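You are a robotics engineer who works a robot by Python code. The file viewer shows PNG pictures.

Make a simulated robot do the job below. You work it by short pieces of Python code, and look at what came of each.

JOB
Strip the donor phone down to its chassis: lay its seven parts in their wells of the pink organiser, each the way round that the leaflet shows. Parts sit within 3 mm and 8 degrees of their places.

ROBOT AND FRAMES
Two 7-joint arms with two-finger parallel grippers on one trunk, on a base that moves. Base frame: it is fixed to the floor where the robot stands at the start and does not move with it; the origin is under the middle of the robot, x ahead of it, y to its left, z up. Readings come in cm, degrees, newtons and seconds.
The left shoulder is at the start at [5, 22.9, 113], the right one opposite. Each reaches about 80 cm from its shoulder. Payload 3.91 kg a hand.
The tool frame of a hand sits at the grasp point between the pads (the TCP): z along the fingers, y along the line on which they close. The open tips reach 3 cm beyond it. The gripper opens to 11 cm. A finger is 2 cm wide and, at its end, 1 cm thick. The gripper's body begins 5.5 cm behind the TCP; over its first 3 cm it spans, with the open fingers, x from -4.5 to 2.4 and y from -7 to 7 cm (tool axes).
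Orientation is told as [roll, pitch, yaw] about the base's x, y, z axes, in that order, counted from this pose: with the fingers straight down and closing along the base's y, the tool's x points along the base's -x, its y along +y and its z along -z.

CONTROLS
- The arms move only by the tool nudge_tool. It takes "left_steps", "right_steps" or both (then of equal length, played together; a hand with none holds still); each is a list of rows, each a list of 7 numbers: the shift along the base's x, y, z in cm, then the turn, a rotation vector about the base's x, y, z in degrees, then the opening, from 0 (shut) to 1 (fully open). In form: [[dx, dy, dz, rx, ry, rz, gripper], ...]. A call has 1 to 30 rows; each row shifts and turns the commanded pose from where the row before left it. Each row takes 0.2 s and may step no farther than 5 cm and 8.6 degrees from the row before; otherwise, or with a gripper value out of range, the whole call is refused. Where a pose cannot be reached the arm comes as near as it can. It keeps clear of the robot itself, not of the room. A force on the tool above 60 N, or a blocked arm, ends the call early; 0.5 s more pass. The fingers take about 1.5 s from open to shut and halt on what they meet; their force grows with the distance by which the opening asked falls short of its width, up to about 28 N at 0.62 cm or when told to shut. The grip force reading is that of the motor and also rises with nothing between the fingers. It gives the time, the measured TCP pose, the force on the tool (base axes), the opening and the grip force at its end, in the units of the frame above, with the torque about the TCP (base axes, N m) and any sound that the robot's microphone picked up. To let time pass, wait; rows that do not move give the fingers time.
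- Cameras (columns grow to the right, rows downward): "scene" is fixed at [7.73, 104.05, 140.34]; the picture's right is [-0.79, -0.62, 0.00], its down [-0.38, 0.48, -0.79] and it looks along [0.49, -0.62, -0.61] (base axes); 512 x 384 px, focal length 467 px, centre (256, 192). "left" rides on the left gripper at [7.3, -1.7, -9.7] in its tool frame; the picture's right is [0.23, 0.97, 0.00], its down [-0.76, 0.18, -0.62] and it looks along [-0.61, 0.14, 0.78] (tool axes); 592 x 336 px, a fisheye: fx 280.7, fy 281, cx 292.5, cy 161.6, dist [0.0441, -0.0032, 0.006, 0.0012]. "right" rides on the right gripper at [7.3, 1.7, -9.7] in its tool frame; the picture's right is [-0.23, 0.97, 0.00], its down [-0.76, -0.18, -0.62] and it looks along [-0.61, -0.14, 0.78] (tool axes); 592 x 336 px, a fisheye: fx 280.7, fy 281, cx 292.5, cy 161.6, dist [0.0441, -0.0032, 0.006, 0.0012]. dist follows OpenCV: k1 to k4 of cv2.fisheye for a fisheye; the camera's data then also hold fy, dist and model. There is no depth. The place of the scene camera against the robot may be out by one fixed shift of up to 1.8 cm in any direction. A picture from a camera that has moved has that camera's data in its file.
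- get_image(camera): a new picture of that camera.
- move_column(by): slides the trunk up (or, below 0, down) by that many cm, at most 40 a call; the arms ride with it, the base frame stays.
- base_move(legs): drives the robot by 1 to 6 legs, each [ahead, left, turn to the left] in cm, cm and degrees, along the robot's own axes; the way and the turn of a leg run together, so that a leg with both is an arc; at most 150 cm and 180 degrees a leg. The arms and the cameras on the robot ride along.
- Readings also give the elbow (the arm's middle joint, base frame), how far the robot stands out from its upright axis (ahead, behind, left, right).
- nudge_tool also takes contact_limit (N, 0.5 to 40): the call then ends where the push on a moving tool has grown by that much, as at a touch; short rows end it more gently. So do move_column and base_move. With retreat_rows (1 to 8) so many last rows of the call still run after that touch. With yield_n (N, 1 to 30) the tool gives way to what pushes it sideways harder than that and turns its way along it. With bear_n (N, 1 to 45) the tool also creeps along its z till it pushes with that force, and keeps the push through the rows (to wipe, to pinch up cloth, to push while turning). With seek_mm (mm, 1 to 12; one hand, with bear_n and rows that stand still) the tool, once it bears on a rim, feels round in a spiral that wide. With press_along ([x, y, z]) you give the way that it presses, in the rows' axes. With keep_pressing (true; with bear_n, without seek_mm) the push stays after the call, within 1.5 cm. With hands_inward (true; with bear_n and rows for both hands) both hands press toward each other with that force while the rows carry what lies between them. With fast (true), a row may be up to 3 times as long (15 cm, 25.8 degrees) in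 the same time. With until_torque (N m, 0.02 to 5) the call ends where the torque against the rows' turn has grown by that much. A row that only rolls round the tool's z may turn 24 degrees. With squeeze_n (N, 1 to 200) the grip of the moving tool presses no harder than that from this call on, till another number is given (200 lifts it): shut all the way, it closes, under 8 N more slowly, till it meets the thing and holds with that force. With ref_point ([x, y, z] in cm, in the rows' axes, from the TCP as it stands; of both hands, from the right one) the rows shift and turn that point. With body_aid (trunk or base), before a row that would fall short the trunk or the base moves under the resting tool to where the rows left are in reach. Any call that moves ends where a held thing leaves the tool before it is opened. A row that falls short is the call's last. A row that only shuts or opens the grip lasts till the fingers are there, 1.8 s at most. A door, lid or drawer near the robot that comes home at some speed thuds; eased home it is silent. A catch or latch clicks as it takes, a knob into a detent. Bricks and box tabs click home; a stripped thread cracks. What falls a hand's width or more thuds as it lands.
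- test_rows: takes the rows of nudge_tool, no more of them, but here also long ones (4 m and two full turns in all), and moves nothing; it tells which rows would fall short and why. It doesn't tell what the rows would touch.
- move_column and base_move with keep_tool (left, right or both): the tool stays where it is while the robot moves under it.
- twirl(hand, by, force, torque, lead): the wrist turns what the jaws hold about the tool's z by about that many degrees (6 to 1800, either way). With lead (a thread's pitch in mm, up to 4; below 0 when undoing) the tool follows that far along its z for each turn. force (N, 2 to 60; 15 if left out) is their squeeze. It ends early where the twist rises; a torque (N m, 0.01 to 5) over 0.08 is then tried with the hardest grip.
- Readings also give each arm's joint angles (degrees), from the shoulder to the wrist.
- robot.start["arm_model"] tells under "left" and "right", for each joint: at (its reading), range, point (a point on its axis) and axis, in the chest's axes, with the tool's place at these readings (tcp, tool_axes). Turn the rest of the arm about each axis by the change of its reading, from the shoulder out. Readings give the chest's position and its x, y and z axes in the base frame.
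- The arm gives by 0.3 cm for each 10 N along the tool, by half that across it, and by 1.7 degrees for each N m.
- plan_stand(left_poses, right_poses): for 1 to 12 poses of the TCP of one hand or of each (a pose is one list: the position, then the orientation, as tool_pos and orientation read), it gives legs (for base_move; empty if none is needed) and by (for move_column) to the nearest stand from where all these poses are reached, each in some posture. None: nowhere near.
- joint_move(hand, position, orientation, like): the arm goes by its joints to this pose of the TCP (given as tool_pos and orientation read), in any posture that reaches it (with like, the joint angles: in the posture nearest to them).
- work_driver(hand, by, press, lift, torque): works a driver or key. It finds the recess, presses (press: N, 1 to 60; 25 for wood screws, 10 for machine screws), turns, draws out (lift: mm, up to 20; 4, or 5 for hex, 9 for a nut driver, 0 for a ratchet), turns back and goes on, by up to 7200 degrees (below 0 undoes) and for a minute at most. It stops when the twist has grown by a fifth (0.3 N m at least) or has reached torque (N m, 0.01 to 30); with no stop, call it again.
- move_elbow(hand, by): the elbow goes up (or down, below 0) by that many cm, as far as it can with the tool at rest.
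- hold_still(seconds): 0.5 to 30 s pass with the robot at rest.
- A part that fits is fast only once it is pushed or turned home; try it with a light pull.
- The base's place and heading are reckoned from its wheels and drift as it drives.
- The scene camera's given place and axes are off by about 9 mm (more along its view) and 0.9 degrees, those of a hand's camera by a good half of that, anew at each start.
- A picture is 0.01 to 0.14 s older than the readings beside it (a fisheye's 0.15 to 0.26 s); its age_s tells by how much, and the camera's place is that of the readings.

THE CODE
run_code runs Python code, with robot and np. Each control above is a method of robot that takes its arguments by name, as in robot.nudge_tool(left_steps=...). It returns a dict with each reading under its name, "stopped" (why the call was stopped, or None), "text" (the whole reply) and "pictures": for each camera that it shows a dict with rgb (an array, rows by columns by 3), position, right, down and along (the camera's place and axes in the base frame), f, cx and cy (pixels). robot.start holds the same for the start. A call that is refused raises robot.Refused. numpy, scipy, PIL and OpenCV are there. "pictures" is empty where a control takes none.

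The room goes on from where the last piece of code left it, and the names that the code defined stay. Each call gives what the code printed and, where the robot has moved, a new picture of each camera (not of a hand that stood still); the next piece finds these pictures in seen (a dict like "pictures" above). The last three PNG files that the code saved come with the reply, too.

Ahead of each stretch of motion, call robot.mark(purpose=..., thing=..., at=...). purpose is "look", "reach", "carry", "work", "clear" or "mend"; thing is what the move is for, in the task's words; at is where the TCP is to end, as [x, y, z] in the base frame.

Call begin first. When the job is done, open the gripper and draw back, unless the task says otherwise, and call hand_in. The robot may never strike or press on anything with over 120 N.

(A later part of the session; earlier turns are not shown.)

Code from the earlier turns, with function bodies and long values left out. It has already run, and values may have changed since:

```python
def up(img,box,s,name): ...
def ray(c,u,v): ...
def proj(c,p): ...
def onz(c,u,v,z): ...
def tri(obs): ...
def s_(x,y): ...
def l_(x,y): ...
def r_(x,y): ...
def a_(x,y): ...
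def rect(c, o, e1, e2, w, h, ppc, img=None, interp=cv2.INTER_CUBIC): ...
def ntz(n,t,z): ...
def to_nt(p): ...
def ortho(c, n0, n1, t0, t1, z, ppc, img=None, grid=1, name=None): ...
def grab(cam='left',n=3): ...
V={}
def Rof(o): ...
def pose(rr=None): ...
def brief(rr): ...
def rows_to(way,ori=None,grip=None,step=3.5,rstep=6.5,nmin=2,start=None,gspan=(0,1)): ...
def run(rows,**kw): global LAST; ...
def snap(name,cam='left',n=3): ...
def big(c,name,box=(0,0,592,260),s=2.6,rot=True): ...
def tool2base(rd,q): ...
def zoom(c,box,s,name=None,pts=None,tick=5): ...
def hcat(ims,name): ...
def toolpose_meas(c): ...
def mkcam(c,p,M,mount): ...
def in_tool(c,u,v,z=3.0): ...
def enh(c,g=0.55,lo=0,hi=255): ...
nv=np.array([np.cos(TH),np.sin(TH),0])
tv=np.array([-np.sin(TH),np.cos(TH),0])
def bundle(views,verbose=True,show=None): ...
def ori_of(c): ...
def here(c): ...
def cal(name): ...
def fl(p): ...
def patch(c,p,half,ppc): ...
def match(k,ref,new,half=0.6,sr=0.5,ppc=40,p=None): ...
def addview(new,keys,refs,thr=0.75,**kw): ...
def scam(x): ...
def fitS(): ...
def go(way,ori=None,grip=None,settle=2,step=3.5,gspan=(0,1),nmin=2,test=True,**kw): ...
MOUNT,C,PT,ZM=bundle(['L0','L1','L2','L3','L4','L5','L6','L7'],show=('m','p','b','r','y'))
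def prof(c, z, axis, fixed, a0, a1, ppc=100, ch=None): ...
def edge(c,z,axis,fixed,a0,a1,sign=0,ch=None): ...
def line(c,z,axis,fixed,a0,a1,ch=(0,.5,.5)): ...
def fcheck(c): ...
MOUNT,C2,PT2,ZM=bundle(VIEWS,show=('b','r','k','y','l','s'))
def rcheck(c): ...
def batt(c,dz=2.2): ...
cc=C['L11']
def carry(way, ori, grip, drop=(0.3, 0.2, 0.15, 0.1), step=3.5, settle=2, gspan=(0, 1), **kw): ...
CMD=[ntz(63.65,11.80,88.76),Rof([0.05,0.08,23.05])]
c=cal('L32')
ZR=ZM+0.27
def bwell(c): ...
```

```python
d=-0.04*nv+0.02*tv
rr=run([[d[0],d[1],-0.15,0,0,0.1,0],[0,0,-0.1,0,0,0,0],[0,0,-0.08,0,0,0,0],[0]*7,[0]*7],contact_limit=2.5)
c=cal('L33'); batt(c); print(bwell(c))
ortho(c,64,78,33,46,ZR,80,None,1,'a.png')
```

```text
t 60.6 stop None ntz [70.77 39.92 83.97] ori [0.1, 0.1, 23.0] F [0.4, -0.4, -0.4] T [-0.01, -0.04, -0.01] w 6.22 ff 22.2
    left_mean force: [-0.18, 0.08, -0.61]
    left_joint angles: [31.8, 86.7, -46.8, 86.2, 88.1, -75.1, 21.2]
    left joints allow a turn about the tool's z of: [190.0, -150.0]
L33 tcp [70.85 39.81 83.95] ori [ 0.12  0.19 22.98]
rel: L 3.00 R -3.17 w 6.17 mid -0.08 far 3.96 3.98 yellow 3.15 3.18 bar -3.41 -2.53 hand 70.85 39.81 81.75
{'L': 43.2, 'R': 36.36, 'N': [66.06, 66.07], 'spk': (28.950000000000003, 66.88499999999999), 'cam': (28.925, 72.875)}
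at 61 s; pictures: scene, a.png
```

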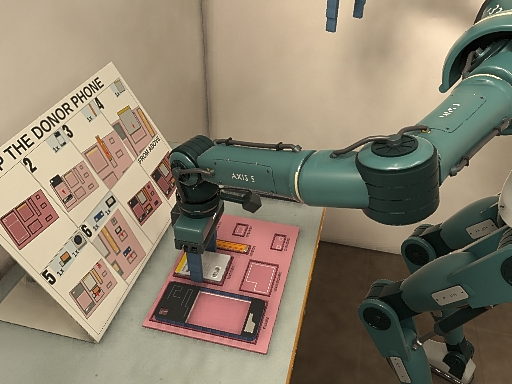

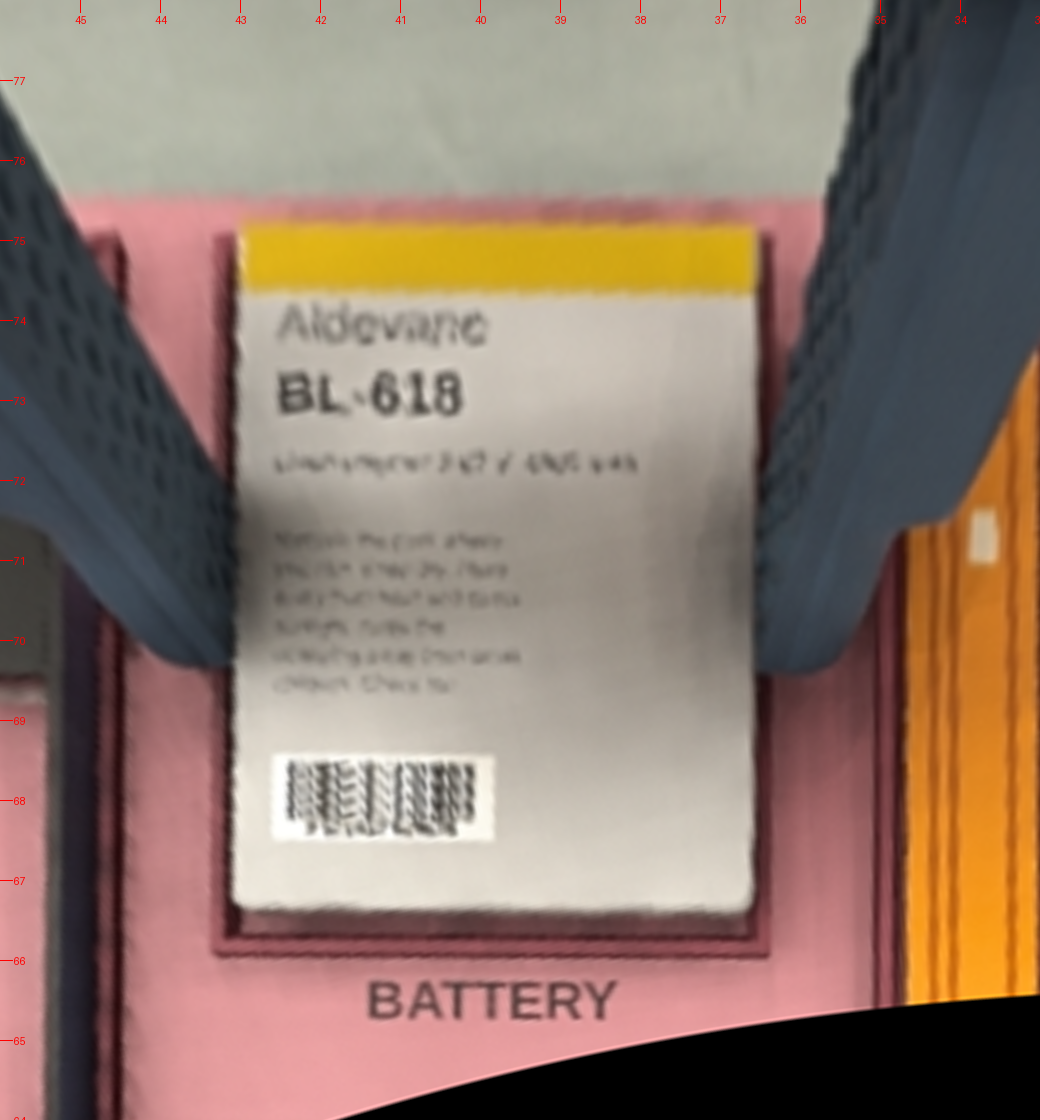

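```python
d=-0.05*nv+0.05*tv
rr=run([[d[0],d[1],0,0,0,0.1,0],[0]*7,[0]*7])
c=cal('L34'); batt(c); print(bwell(c))
```

```text
t 61.3 stop None ntz [70.84 40.1  84.04] ori [0.1, 0.2, 23.5] F [0.0, -0.3, -0.6] T [-0.01, -0.01, 0.0] w 6.22 ff 22.1
    left_mean force: [0.01, 0.06, -0.55]
    left_joint angles: [31.7, 86.8, -46.9, 86.1, 88.2, -74.9, 21.5]
    left joints allow a turn about the tool's z of: [190.0, -150.0]
L34 tcp [70.82 40.02 84.06] ori [ 0.08  0.17 23.49]
rel: L 3.03 R -3.14 w 6.17 mid -0.05 far 3.98 3.95 yellow 3.17 3.16 bar -3.42 -2.55 hand 70.82 40.02 81.86
{'L': 43.37, 'R': 36.44, 'N': [66.07, 66.08], 'spk': (28.955, 66.91), 'cam': (28.93, 72.97)}
at 61 s; pictures: scene
```

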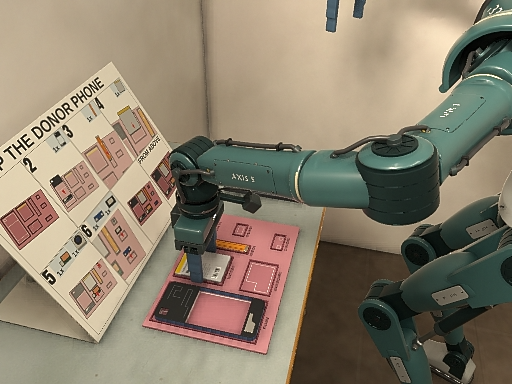

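```python
robot.mark(purpose='clear',thing='the battery',at=fl(ntz(70.8,39.88,84.03)))
rr=run([[0,0,0,0,0,0,0.615],[0,0,0,0,0,0,0.615]])
c=cal('L35'); V['S35']=grab('scene',4)
ortho(c,64,78,33,46,ZR,80,None,1,'a.png')
zoom(V['S35'],(160,225,260,300),13,'c.png')
batt(c,2.45)
ortho(C['L28'],66,75,7,17,84.27,120,None,1,'b.png')
```

```text
t 62.1 stop None ntz [70.85 40.12 84.05] ori [0.1, 0.2, 23.5] F [-0.1, -0.7, 0.0] T [-0.02, -0.01, 0.0] w 6.69 ff 0.0
    left_mean force: [0.02, -0.03, -0.11]
    left_joint angles: [31.7, 86.8, -46.9, 86.1, 88.2, -74.9, 21.5]
    left joints allow a turn about the tool's z of: [190.0, -150.0]
L35 tcp [70.82 40.04 84.06] ori [ 0.08  0.17 23.49]
rel: L 3.01 R -3.17 w 6.18 mid -0.08 far 3.92 3.94 yellow 3.11 3.12 bar -3.46 -2.58 hand 70.82 40.04 81.61
at 62 s; pictures: scene, left, a.png, c.png, b.png
```

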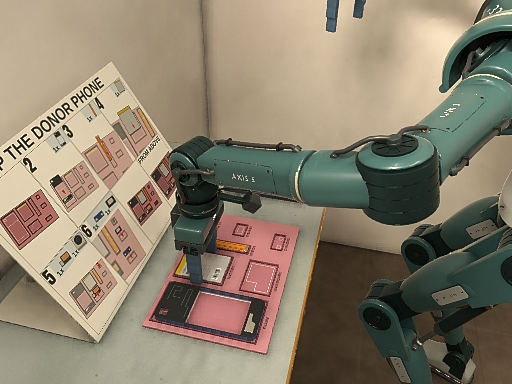

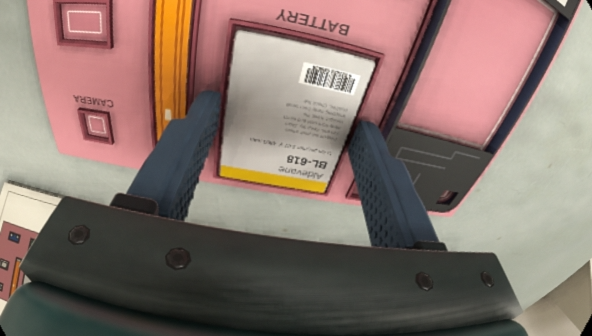

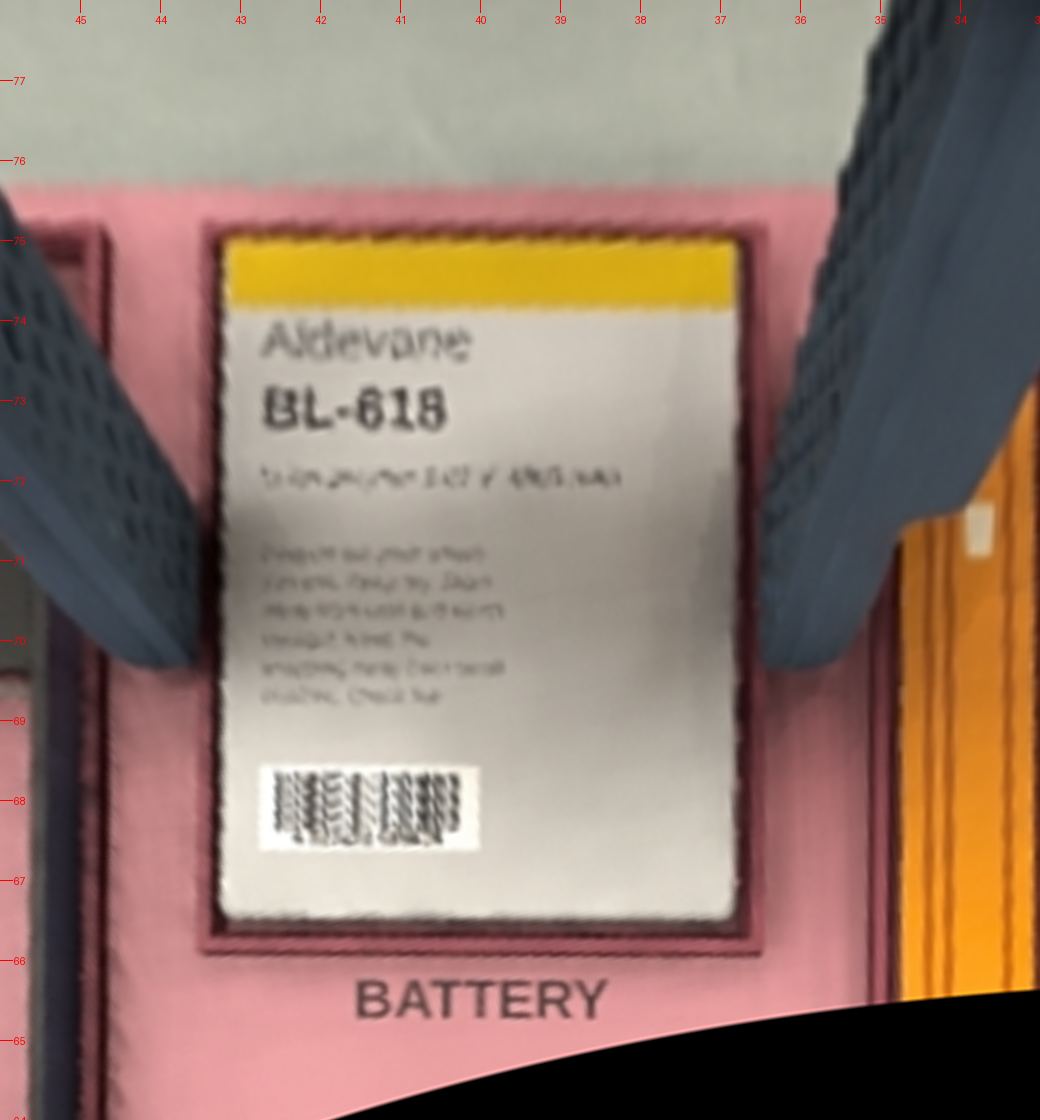

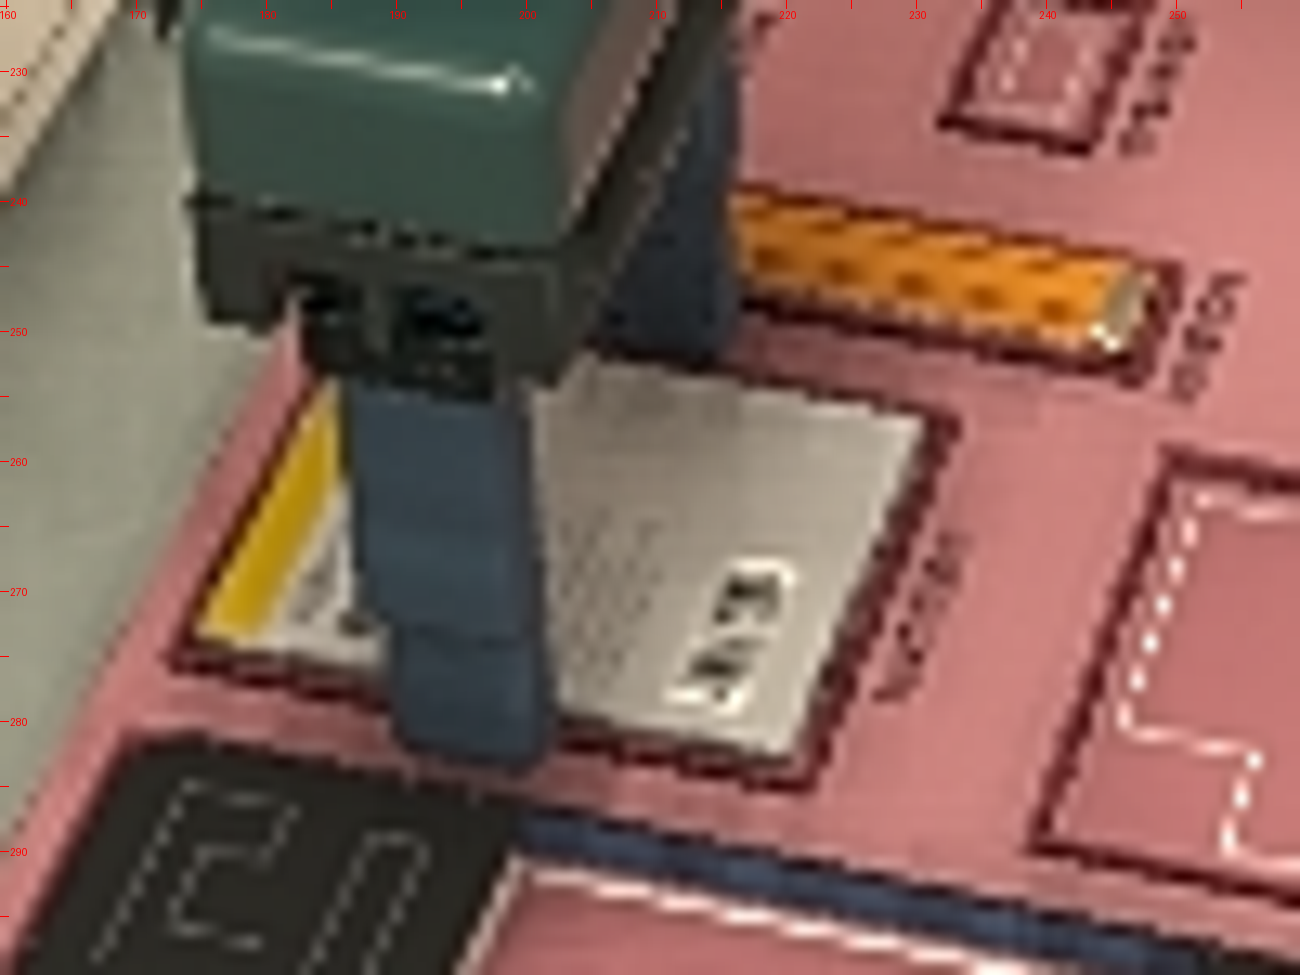

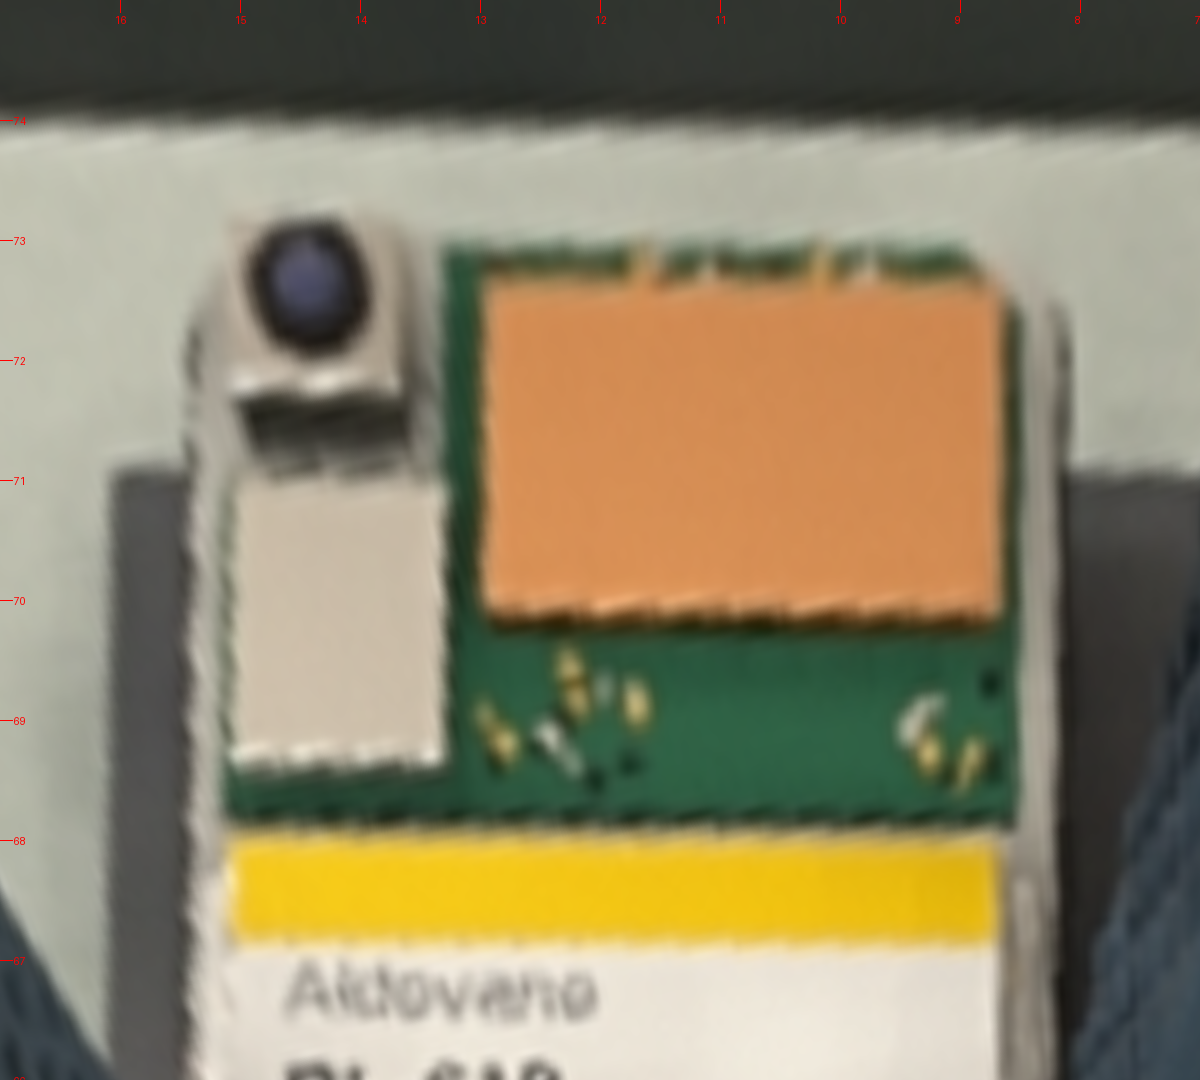

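```python
CMD=[ntz(70.74,39.9,84.03),Rof([0.05,0.1,23.45])]
robot.mark(purpose='reach',thing='the main board',at=fl(ntz(69.8,11.8,86.8)))
carry([(70.7,39.0,86.8),(70.2,24,89.6),(69.85,13.2,89.1),(69.8,11.8,87.3)],[0,0,23.1],0.635,gspan=(0.2,0.6))
c=cal('L36')
ortho(c,64,75,6,18,84.22,110,None,1,'a.png')
```

```text
t 65.8 stop None ntz [69.8  11.92 87.25] ori [-0.1, -0.3, 23.1] F [-0.4, 0.4, -0.6] T [0.03, 0.01, 0.0] w 7.03 ff 0.2
    left_mean force: [-0.06, -0.01, 0.2]
    left_joint angles: [50.8, 52.1, -48.8, 98.9, 68.1, -100.9, 58.9]
    left joints allow a turn about the tool's z of: [230.0, -120.0]
L36 tcp [69.81 11.95 87.28] ori [-0.14 -0.3  23.11]
at 66 s; pictures: scene, left, a.png
```

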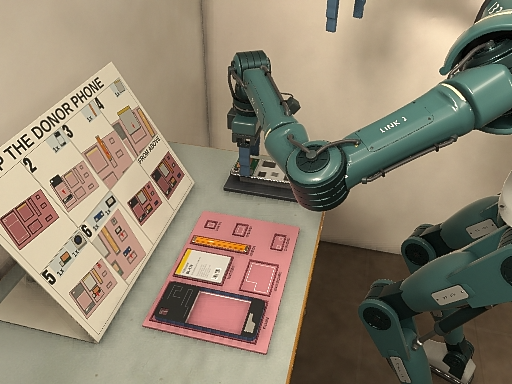

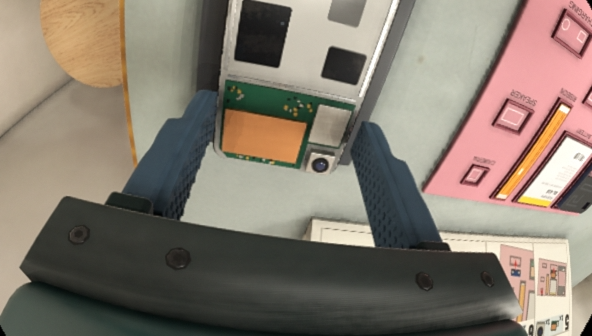

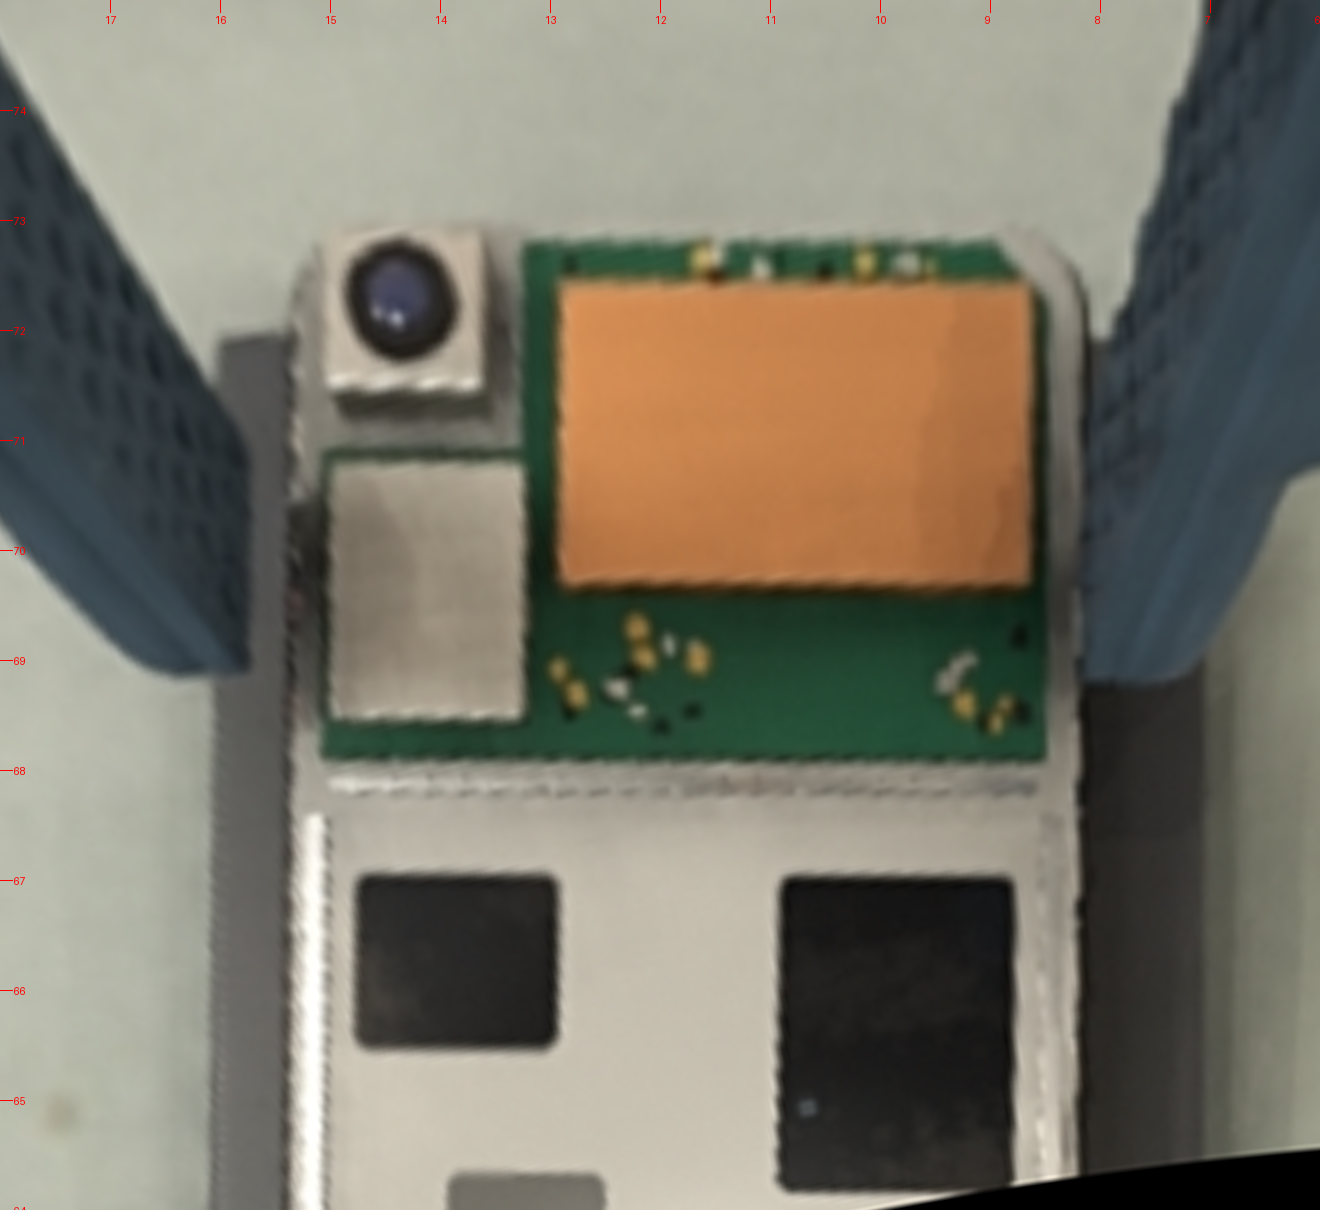

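```python
d=-0.02*tv; g=0.635
rr=run([[d[0],d[1],-0.2,0,0,0,g],[0,0,-0.12,0,0,0,g]]+[[0,0,-0.08,0,0,0,g]]*4+[[0,0,0,0,0,0,g]]*2,contact_limit=2.5)
c=cal('L37')
ortho(c,66,75,6,18,84.2,110,None,1,'a.png')
```

```text
t 67.6 stop None ntz [69.67 11.79 86.74] ori [-0.1, -0.3, 23.1] F [0.5, -0.5, 0.5] T [-0.01, 0.02, -0.03] w 7.03 ff 0.0
    left_mean force: [0.01, 0.18, 0.41]
    left_joint angles: [50.2, 51.7, -49.2, 98.8, 67.5, -100.2, 59.0]
    left joints allow a turn about the tool's z of: [230.0, -120.0]
L37 tcp [69.67 11.67 86.73] ori [-0.1  -0.34 23.06]
at 68 s; pictures: scene, left, a.png
```

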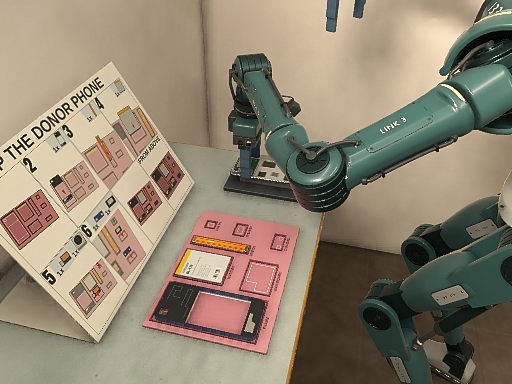

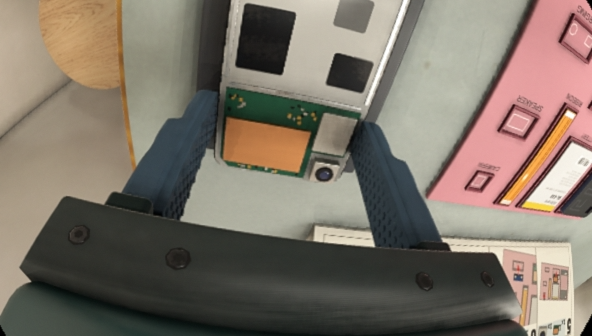

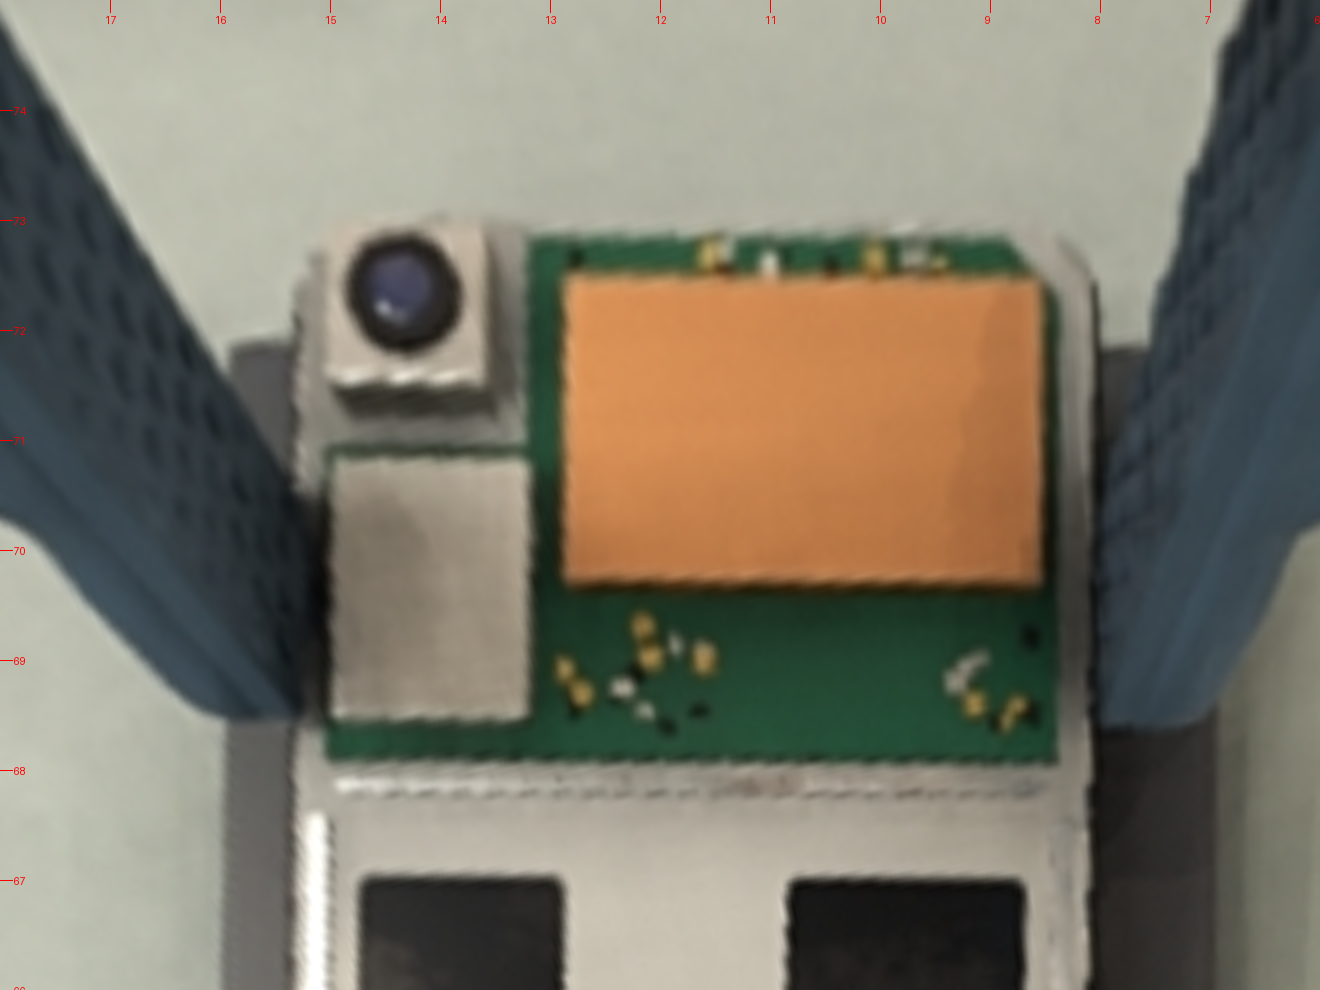

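```python
d=0.04*tv; g=0.635
run([[d[0],d[1],0,0,0,0,g],[0,0,0,0,0,0,g],[0,0,0,0,0,0,g],[0]*7,[0]*7,[0]*7],bear_n=2,squeeze_n=25)
c=cal('L38')
ortho(c,66,75,6,18,84.2,110,None,1,'a.png')
```

```text
t 69.4 stop None ntz [69.89 11.97 86.71] ori [0.1, 0.1, 23.3] F [-1.0, 1.3, 1.0] T [0.06, -0.03, 0.02] w 6.52 ff 23.1
    left_mean force: [-0.7, 0.54, 2.5]
    left_joint angles: [50.3, 51.7, -49.1, 98.4, 67.8, -100.5, 58.9]
    left joints allow a turn about the tool's z of: [230.0, -120.0]
L38 tcp [69.77 11.85 86.7 ] ori [ 0.07  0.1  23.3 ]
at 69 s; pictures: scene, left, a.png
```

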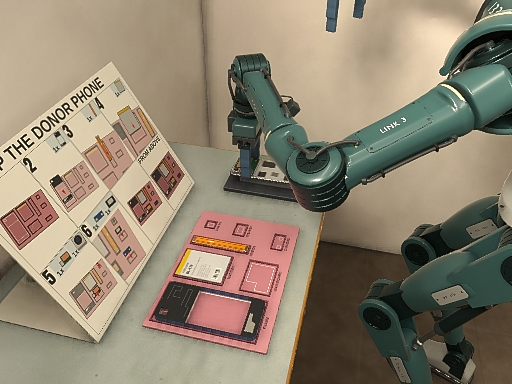

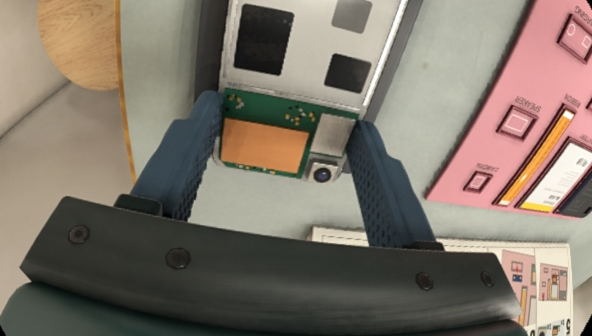

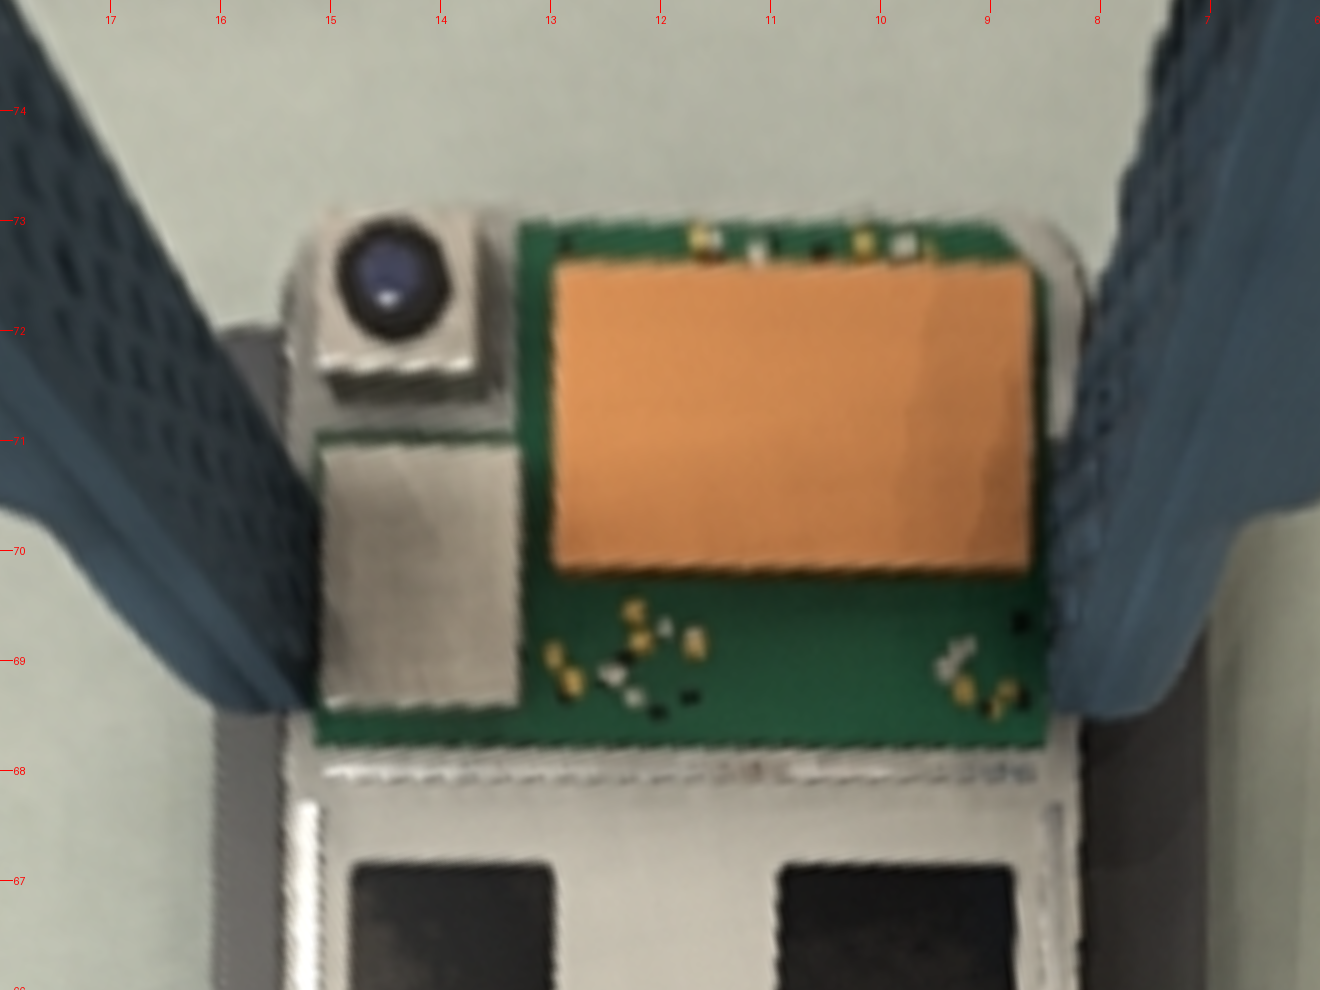

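```python
robot.mark(purpose='work',thing='the main board',at=fl(ntz(69.8,11.8,87.0)))
run([[0,0,0.12,0,0,0,0],[0,0,0.08,0,0,0,0],[0]*7,[0]*7])
c=cal('L39')
hcat([zoom(V['L38'],(200,70,380,190),4),zoom(V['L39'],(200,70,380,190),4)],'a.png')
```

```text
t 70.3 stop None ntz [69.87 11.92 86.94] ori [0.1, 0.1, 23.2] F [-0.1, 0.8, 0.1] T [0.02, -0.02, 0.02] w 6.52 ff 23.2
    left_mean force: [0.2, 0.2, -0.65]
    left_joint angles: [50.4, 51.7, -49.0, 98.4, 67.9, -100.6, 58.8]
    left joints allow a turn about the tool's z of: [230.0, -120.0]
    heard: pop
L39 tcp [69.76 11.89 86.94] ori [ 0.08  0.12 23.17]
at 70 s; pictures: scene, a.png
```

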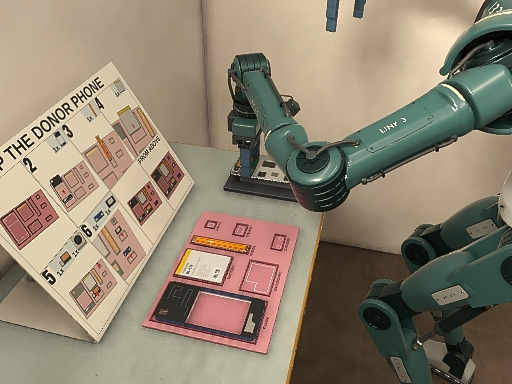

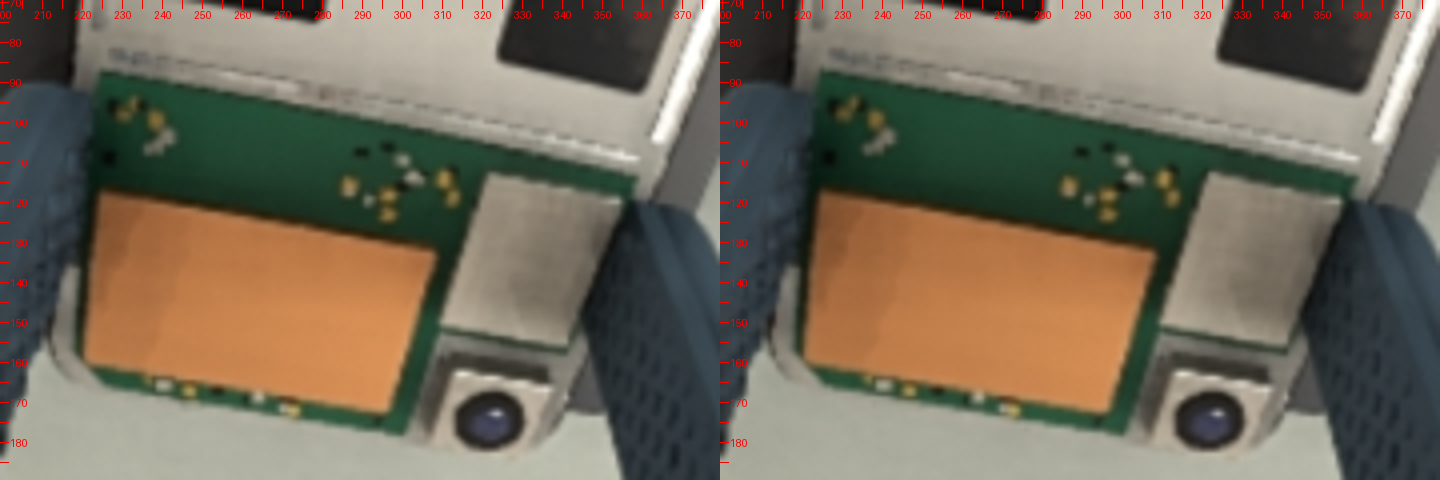

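```python
robot.mark(purpose='carry',thing='the main board',at=fl(ntz(69.8,11.85,88.8)))
run([[0,0,0.25,0,0,0,0],[0,0,0.45,0,0,0,0],[0,0,0.6,0,0,0,0],[0,0,0.5,0,0,0,0],[0]*7])
c=cal('L40')
def mb(c,dz=2.55):
    z=c['tp'][2]-dz; n0,t0,_=to_nt(c['tp']); ch=(-1,0.3,-0.3)
    l=edge(c,z,'t',(n0-1.5,n0-1.33),t0+2.9,t0+3.6,-1,ch=ch); r_=edge(c,z,'t',(n0-1.5,n0-1.33),t0-3.7,t0-3.0,1,ch=ch)
    nn=[edge(c,z,'n',(t0+a,t0+a+1),n0-1.9,n0-1.35,1,ch=ch) for a in(-2.3,1.9)]
    f=edge(c,z,'n',(t0+0.4,t0+1.3),n0+2.95,n0+3.5,-1,ch=ch)
    print('rel: L %.2f R %.2f w %.2f mid %.2f near %.2f %.2f far %.2f len %.2f cen %.2f'%(l-t0,r_-t0,l-r_,(l+r_)/2-t0,nn[0]-n0,nn[1]-n0,f-n0,f-np.mean(nn),(f+np.mean(nn))/2-n0),'hand',round(n0,2),round(t0,2),round(z,2))
for v in ['L38','L39','L40']: mb(C[v])
for v in ['L36','L11']:
    cc=C[v]; ch=(-1,0.3,-0.3); z=84.22
    print(v,edge(cc,z,'t',(68.25,68.45),14.7,15.3,-1,ch=ch),edge(cc,z,'t',(68.25,68.45),8.2,8.8,1,ch=ch),edge(cc,z,'n',(9.6,11.4),67.9,68.4,1,ch=ch),edge(cc,z,'n',(12.2,13.1),72.6,73.2,-1,ch=ch))
for v in ['L1','L10','L11','L2']:
    cc=C[v]; print(v,'mb print t',line(cc,ZM,'t',(58.8,60.3),42.5,43.1),line(cc,ZM,'t',(58.8,62),36.6,37.15),'n',line(cc,ZM,'n',(37.3,42.3),58.2,58.75),line(cc,ZM,'n',(37.3,40.5),62.2,62.8))
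ortho(c,66,75,6,18,c['tp'][2]-2.55,110,None,1,'a.png')
```

```text
t 71.5 stop None ntz [69.61 11.95 88.48] ori [0.1, 0.2, 23.3] F [-0.2, -0.2, -0.6] T [0.0, -0.03, -0.03] w 6.52 ff 23.6
    left_joint angles: [52.0, 51.8, -48.2, 99.2, 69.2, -103.0, 59.4]
    left joints allow a turn about the tool's z of: [230.0, -120.0]
L40 tcp [69.64 11.87 88.53] ori [ 0.11  0.16 23.19]
rel: L 3.32 R -3.36 w 6.68 mid -0.02 near -1.57 -1.55 far 3.25 len 4.81 cen 0.84 hand 69.77 11.85 84.15
rel: L 3.32 R -3.36 w 6.68 mid -0.02 near -1.57 -1.55 far 3.24 len 4.80 cen 0.84 hand 69.76 11.89 84.39
rel: L 3.32 R -3.53 w 6.85 mid -0.11 near -1.58 -1.55 far 3.24 len 4.80 cen 0.83 hand 69.64 11.87 85.98
L36 15.08 8.49 68.07 72.81
L11 15.06 8.43 67.99 72.92
L1 mb print t 42.78 36.86 n 58.48 62.52
L10 mb print t 42.8 36.88 n 58.5 62.54
L11 mb print t 42.81 36.88 n 58.52 62.57
L2 mb print t 42.79 36.86 n 58.48 62.53
at 71 s; pictures: scene, left, a.png
```

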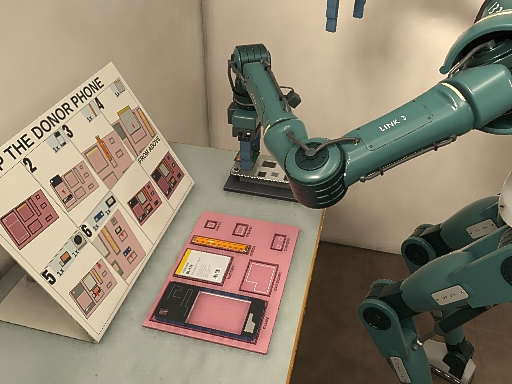

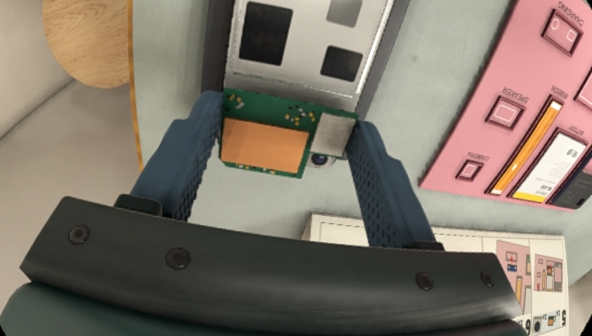

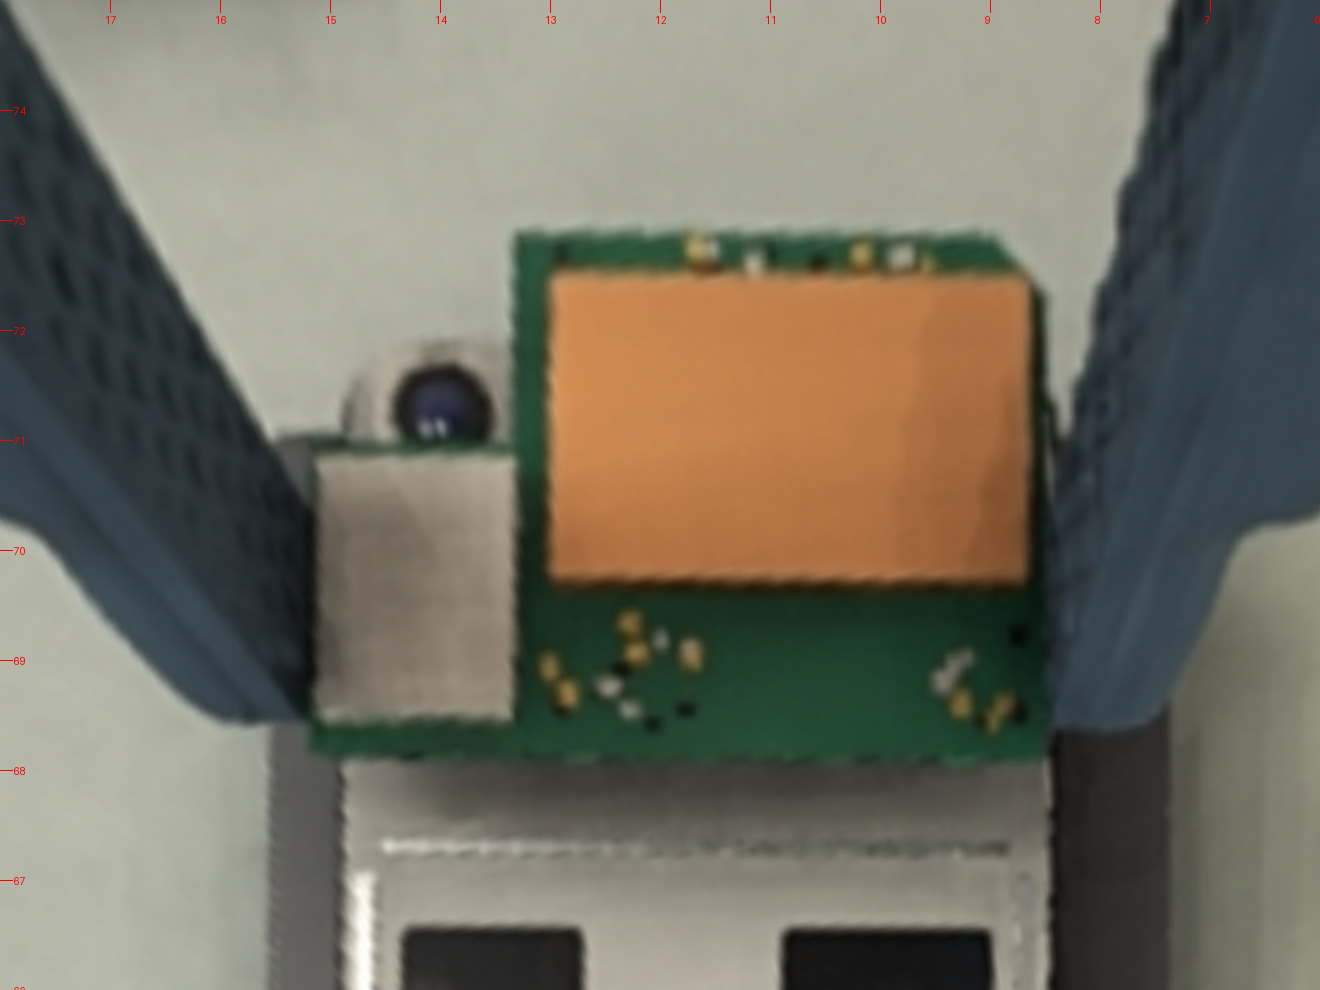

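```python
CMD=[ntz(69.74,11.85,88.66),Rof([0.08,0.1,23.2])]
robot.mark(purpose='carry',thing='the main board',at=fl(ntz(59.76,39.87,84.0)))
carry([(68,18,89.3),(61,35.5,87.4),(59.76,39.87,84.3)],[0,0,23.2],0.0)
c=cal('L41'); mb(c,2.4)
ortho(c,53,70,27,48,ZM,65,None,1,'a.png')
```

```text
t 75.1 stop None ntz [59.64 39.96 84.4 ] ori [0.0, -0.2, 23.1] F [-0.1, 0.0, 0.1] T [0.0, 0.02, 0.0] w 6.52 ff 23.2
    left_mean force: [0.25, 0.4, -0.03]
    left_joint angles: [26.5, 109.2, -61.2, 111.8, 95.4, -53.1, 28.9]
    left joints allow a turn about the tool's z of: [200.0, -140.0]
L41 tcp [59.68 39.91 84.32] ori [ 2.000e-02 -2.700e-01  2.305e+01]
rel: L 3.39 R -3.60 w 6.99 mid -0.10 near -1.64 -1.62 far 3.15 len 4.78 cen 0.76 hand 59.68 39.91 81.92
at 75 s; pictures: scene, left, a.png
```

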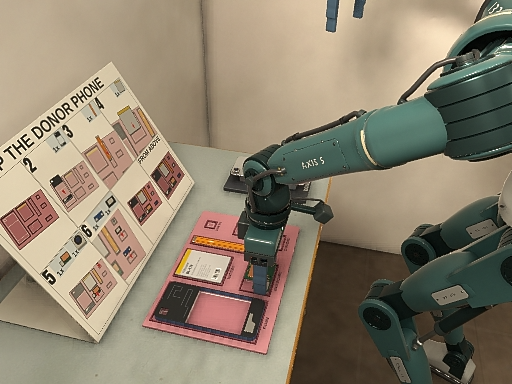

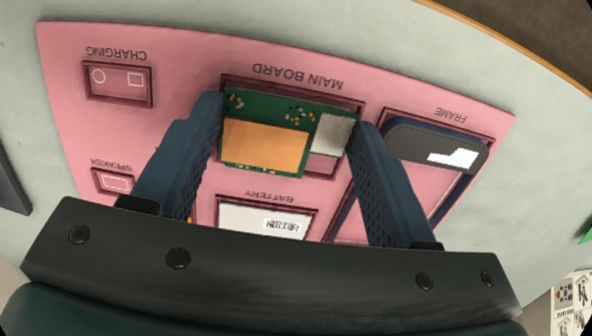

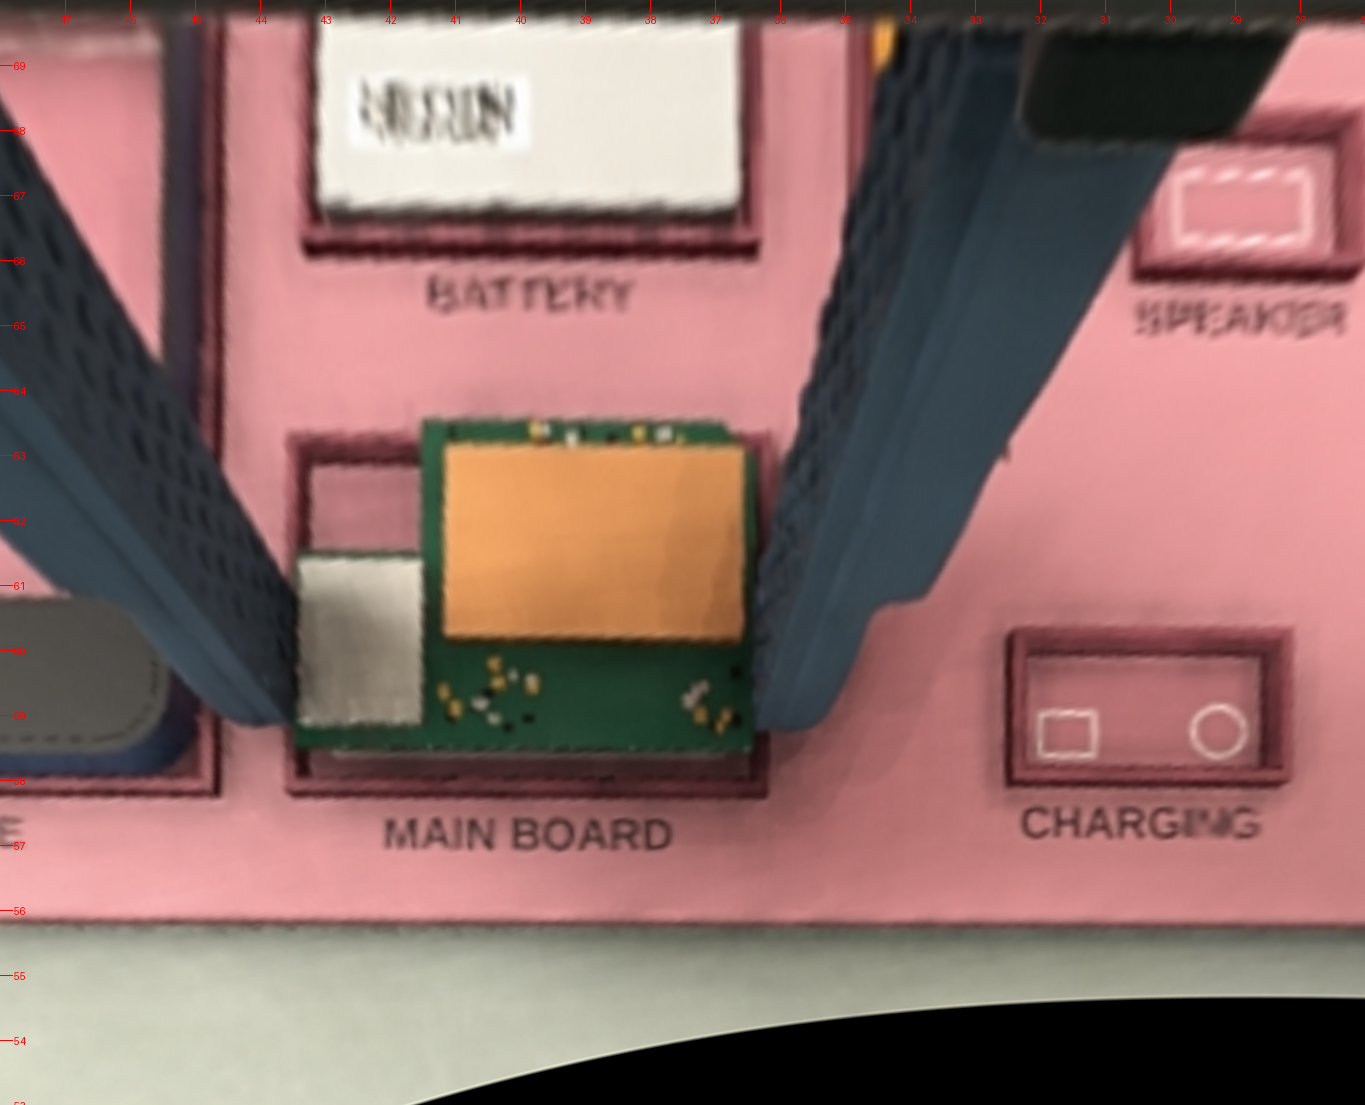

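```python
def rim(c,n0,n1,t0,t1):
    # outer edges of a rim: near edge on the mat, sides at the rim's top
    N=[edge(c,ZM,'n',(a,a+0.8),n0-0.25,n0+0.12,-1) for a in (t0+0.4,t1-1.2)]
    Lf=edge(c,ZR,'t',(n0+0.08,n0+0.2),t1-0.25,t1+0.3,1); Rt=edge(c,ZR,'t',(n0+0.08,n0+0.2),t0-0.3,t0+0.25,-1)
    return N,Lf,Rt,round((Lf+Rt)/2,2)
print(rim(C['L41'],57.8,63.2,36.25,43.5))
rr=run([[0,0,-0.13,0,0,0,0],[0,0,-0.1,0,0,0,0],[0,0,-0.08,0,0,0,0],[0]*7,[0]*7],contact_limit=2.5)
c=cal('L42'); mb(c,2.4); print(rim(c,57.8,63.2,36.25,43.5), edge(c,ZM,'n',(41.8,42.8),62.6,63.1,-1))
ortho(c,56,65,34,46,ZR+0.05,110,None,1,'a.png')
```

```text
([57.7, 57.72], 43.35, 36.22, 39.78)
t 76.3 stop None ntz [59.71 39.92 84.1 ] ori [0.0, -0.2, 23.1] F [-0.4, 0.7, 0.0] T [0.02, 0.03, -0.02] w 6.52 ff 22.9
    left_mean force: [-0.26, 0.08, -0.18]
    left_joint angles: [26.3, 108.8, -61.3, 111.6, 94.9, -52.8, 29.1]
    left joints allow a turn about the tool's z of: [200.0, -140.0]
L42 tcp [59.68 39.86 84.05] ori [ 1.000e-02 -2.800e-01  2.309e+01]
rel: L 3.53 R -3.49 w 7.02 mid 0.02 near -1.88 -1.87 far 3.22 len 5.09 cen 0.67 hand 59.68 39.86 81.65
([57.74, 57.76], 43.53, 36.14, 39.84) 62.9
at 76 s; pictures: scene, left, a.png
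```

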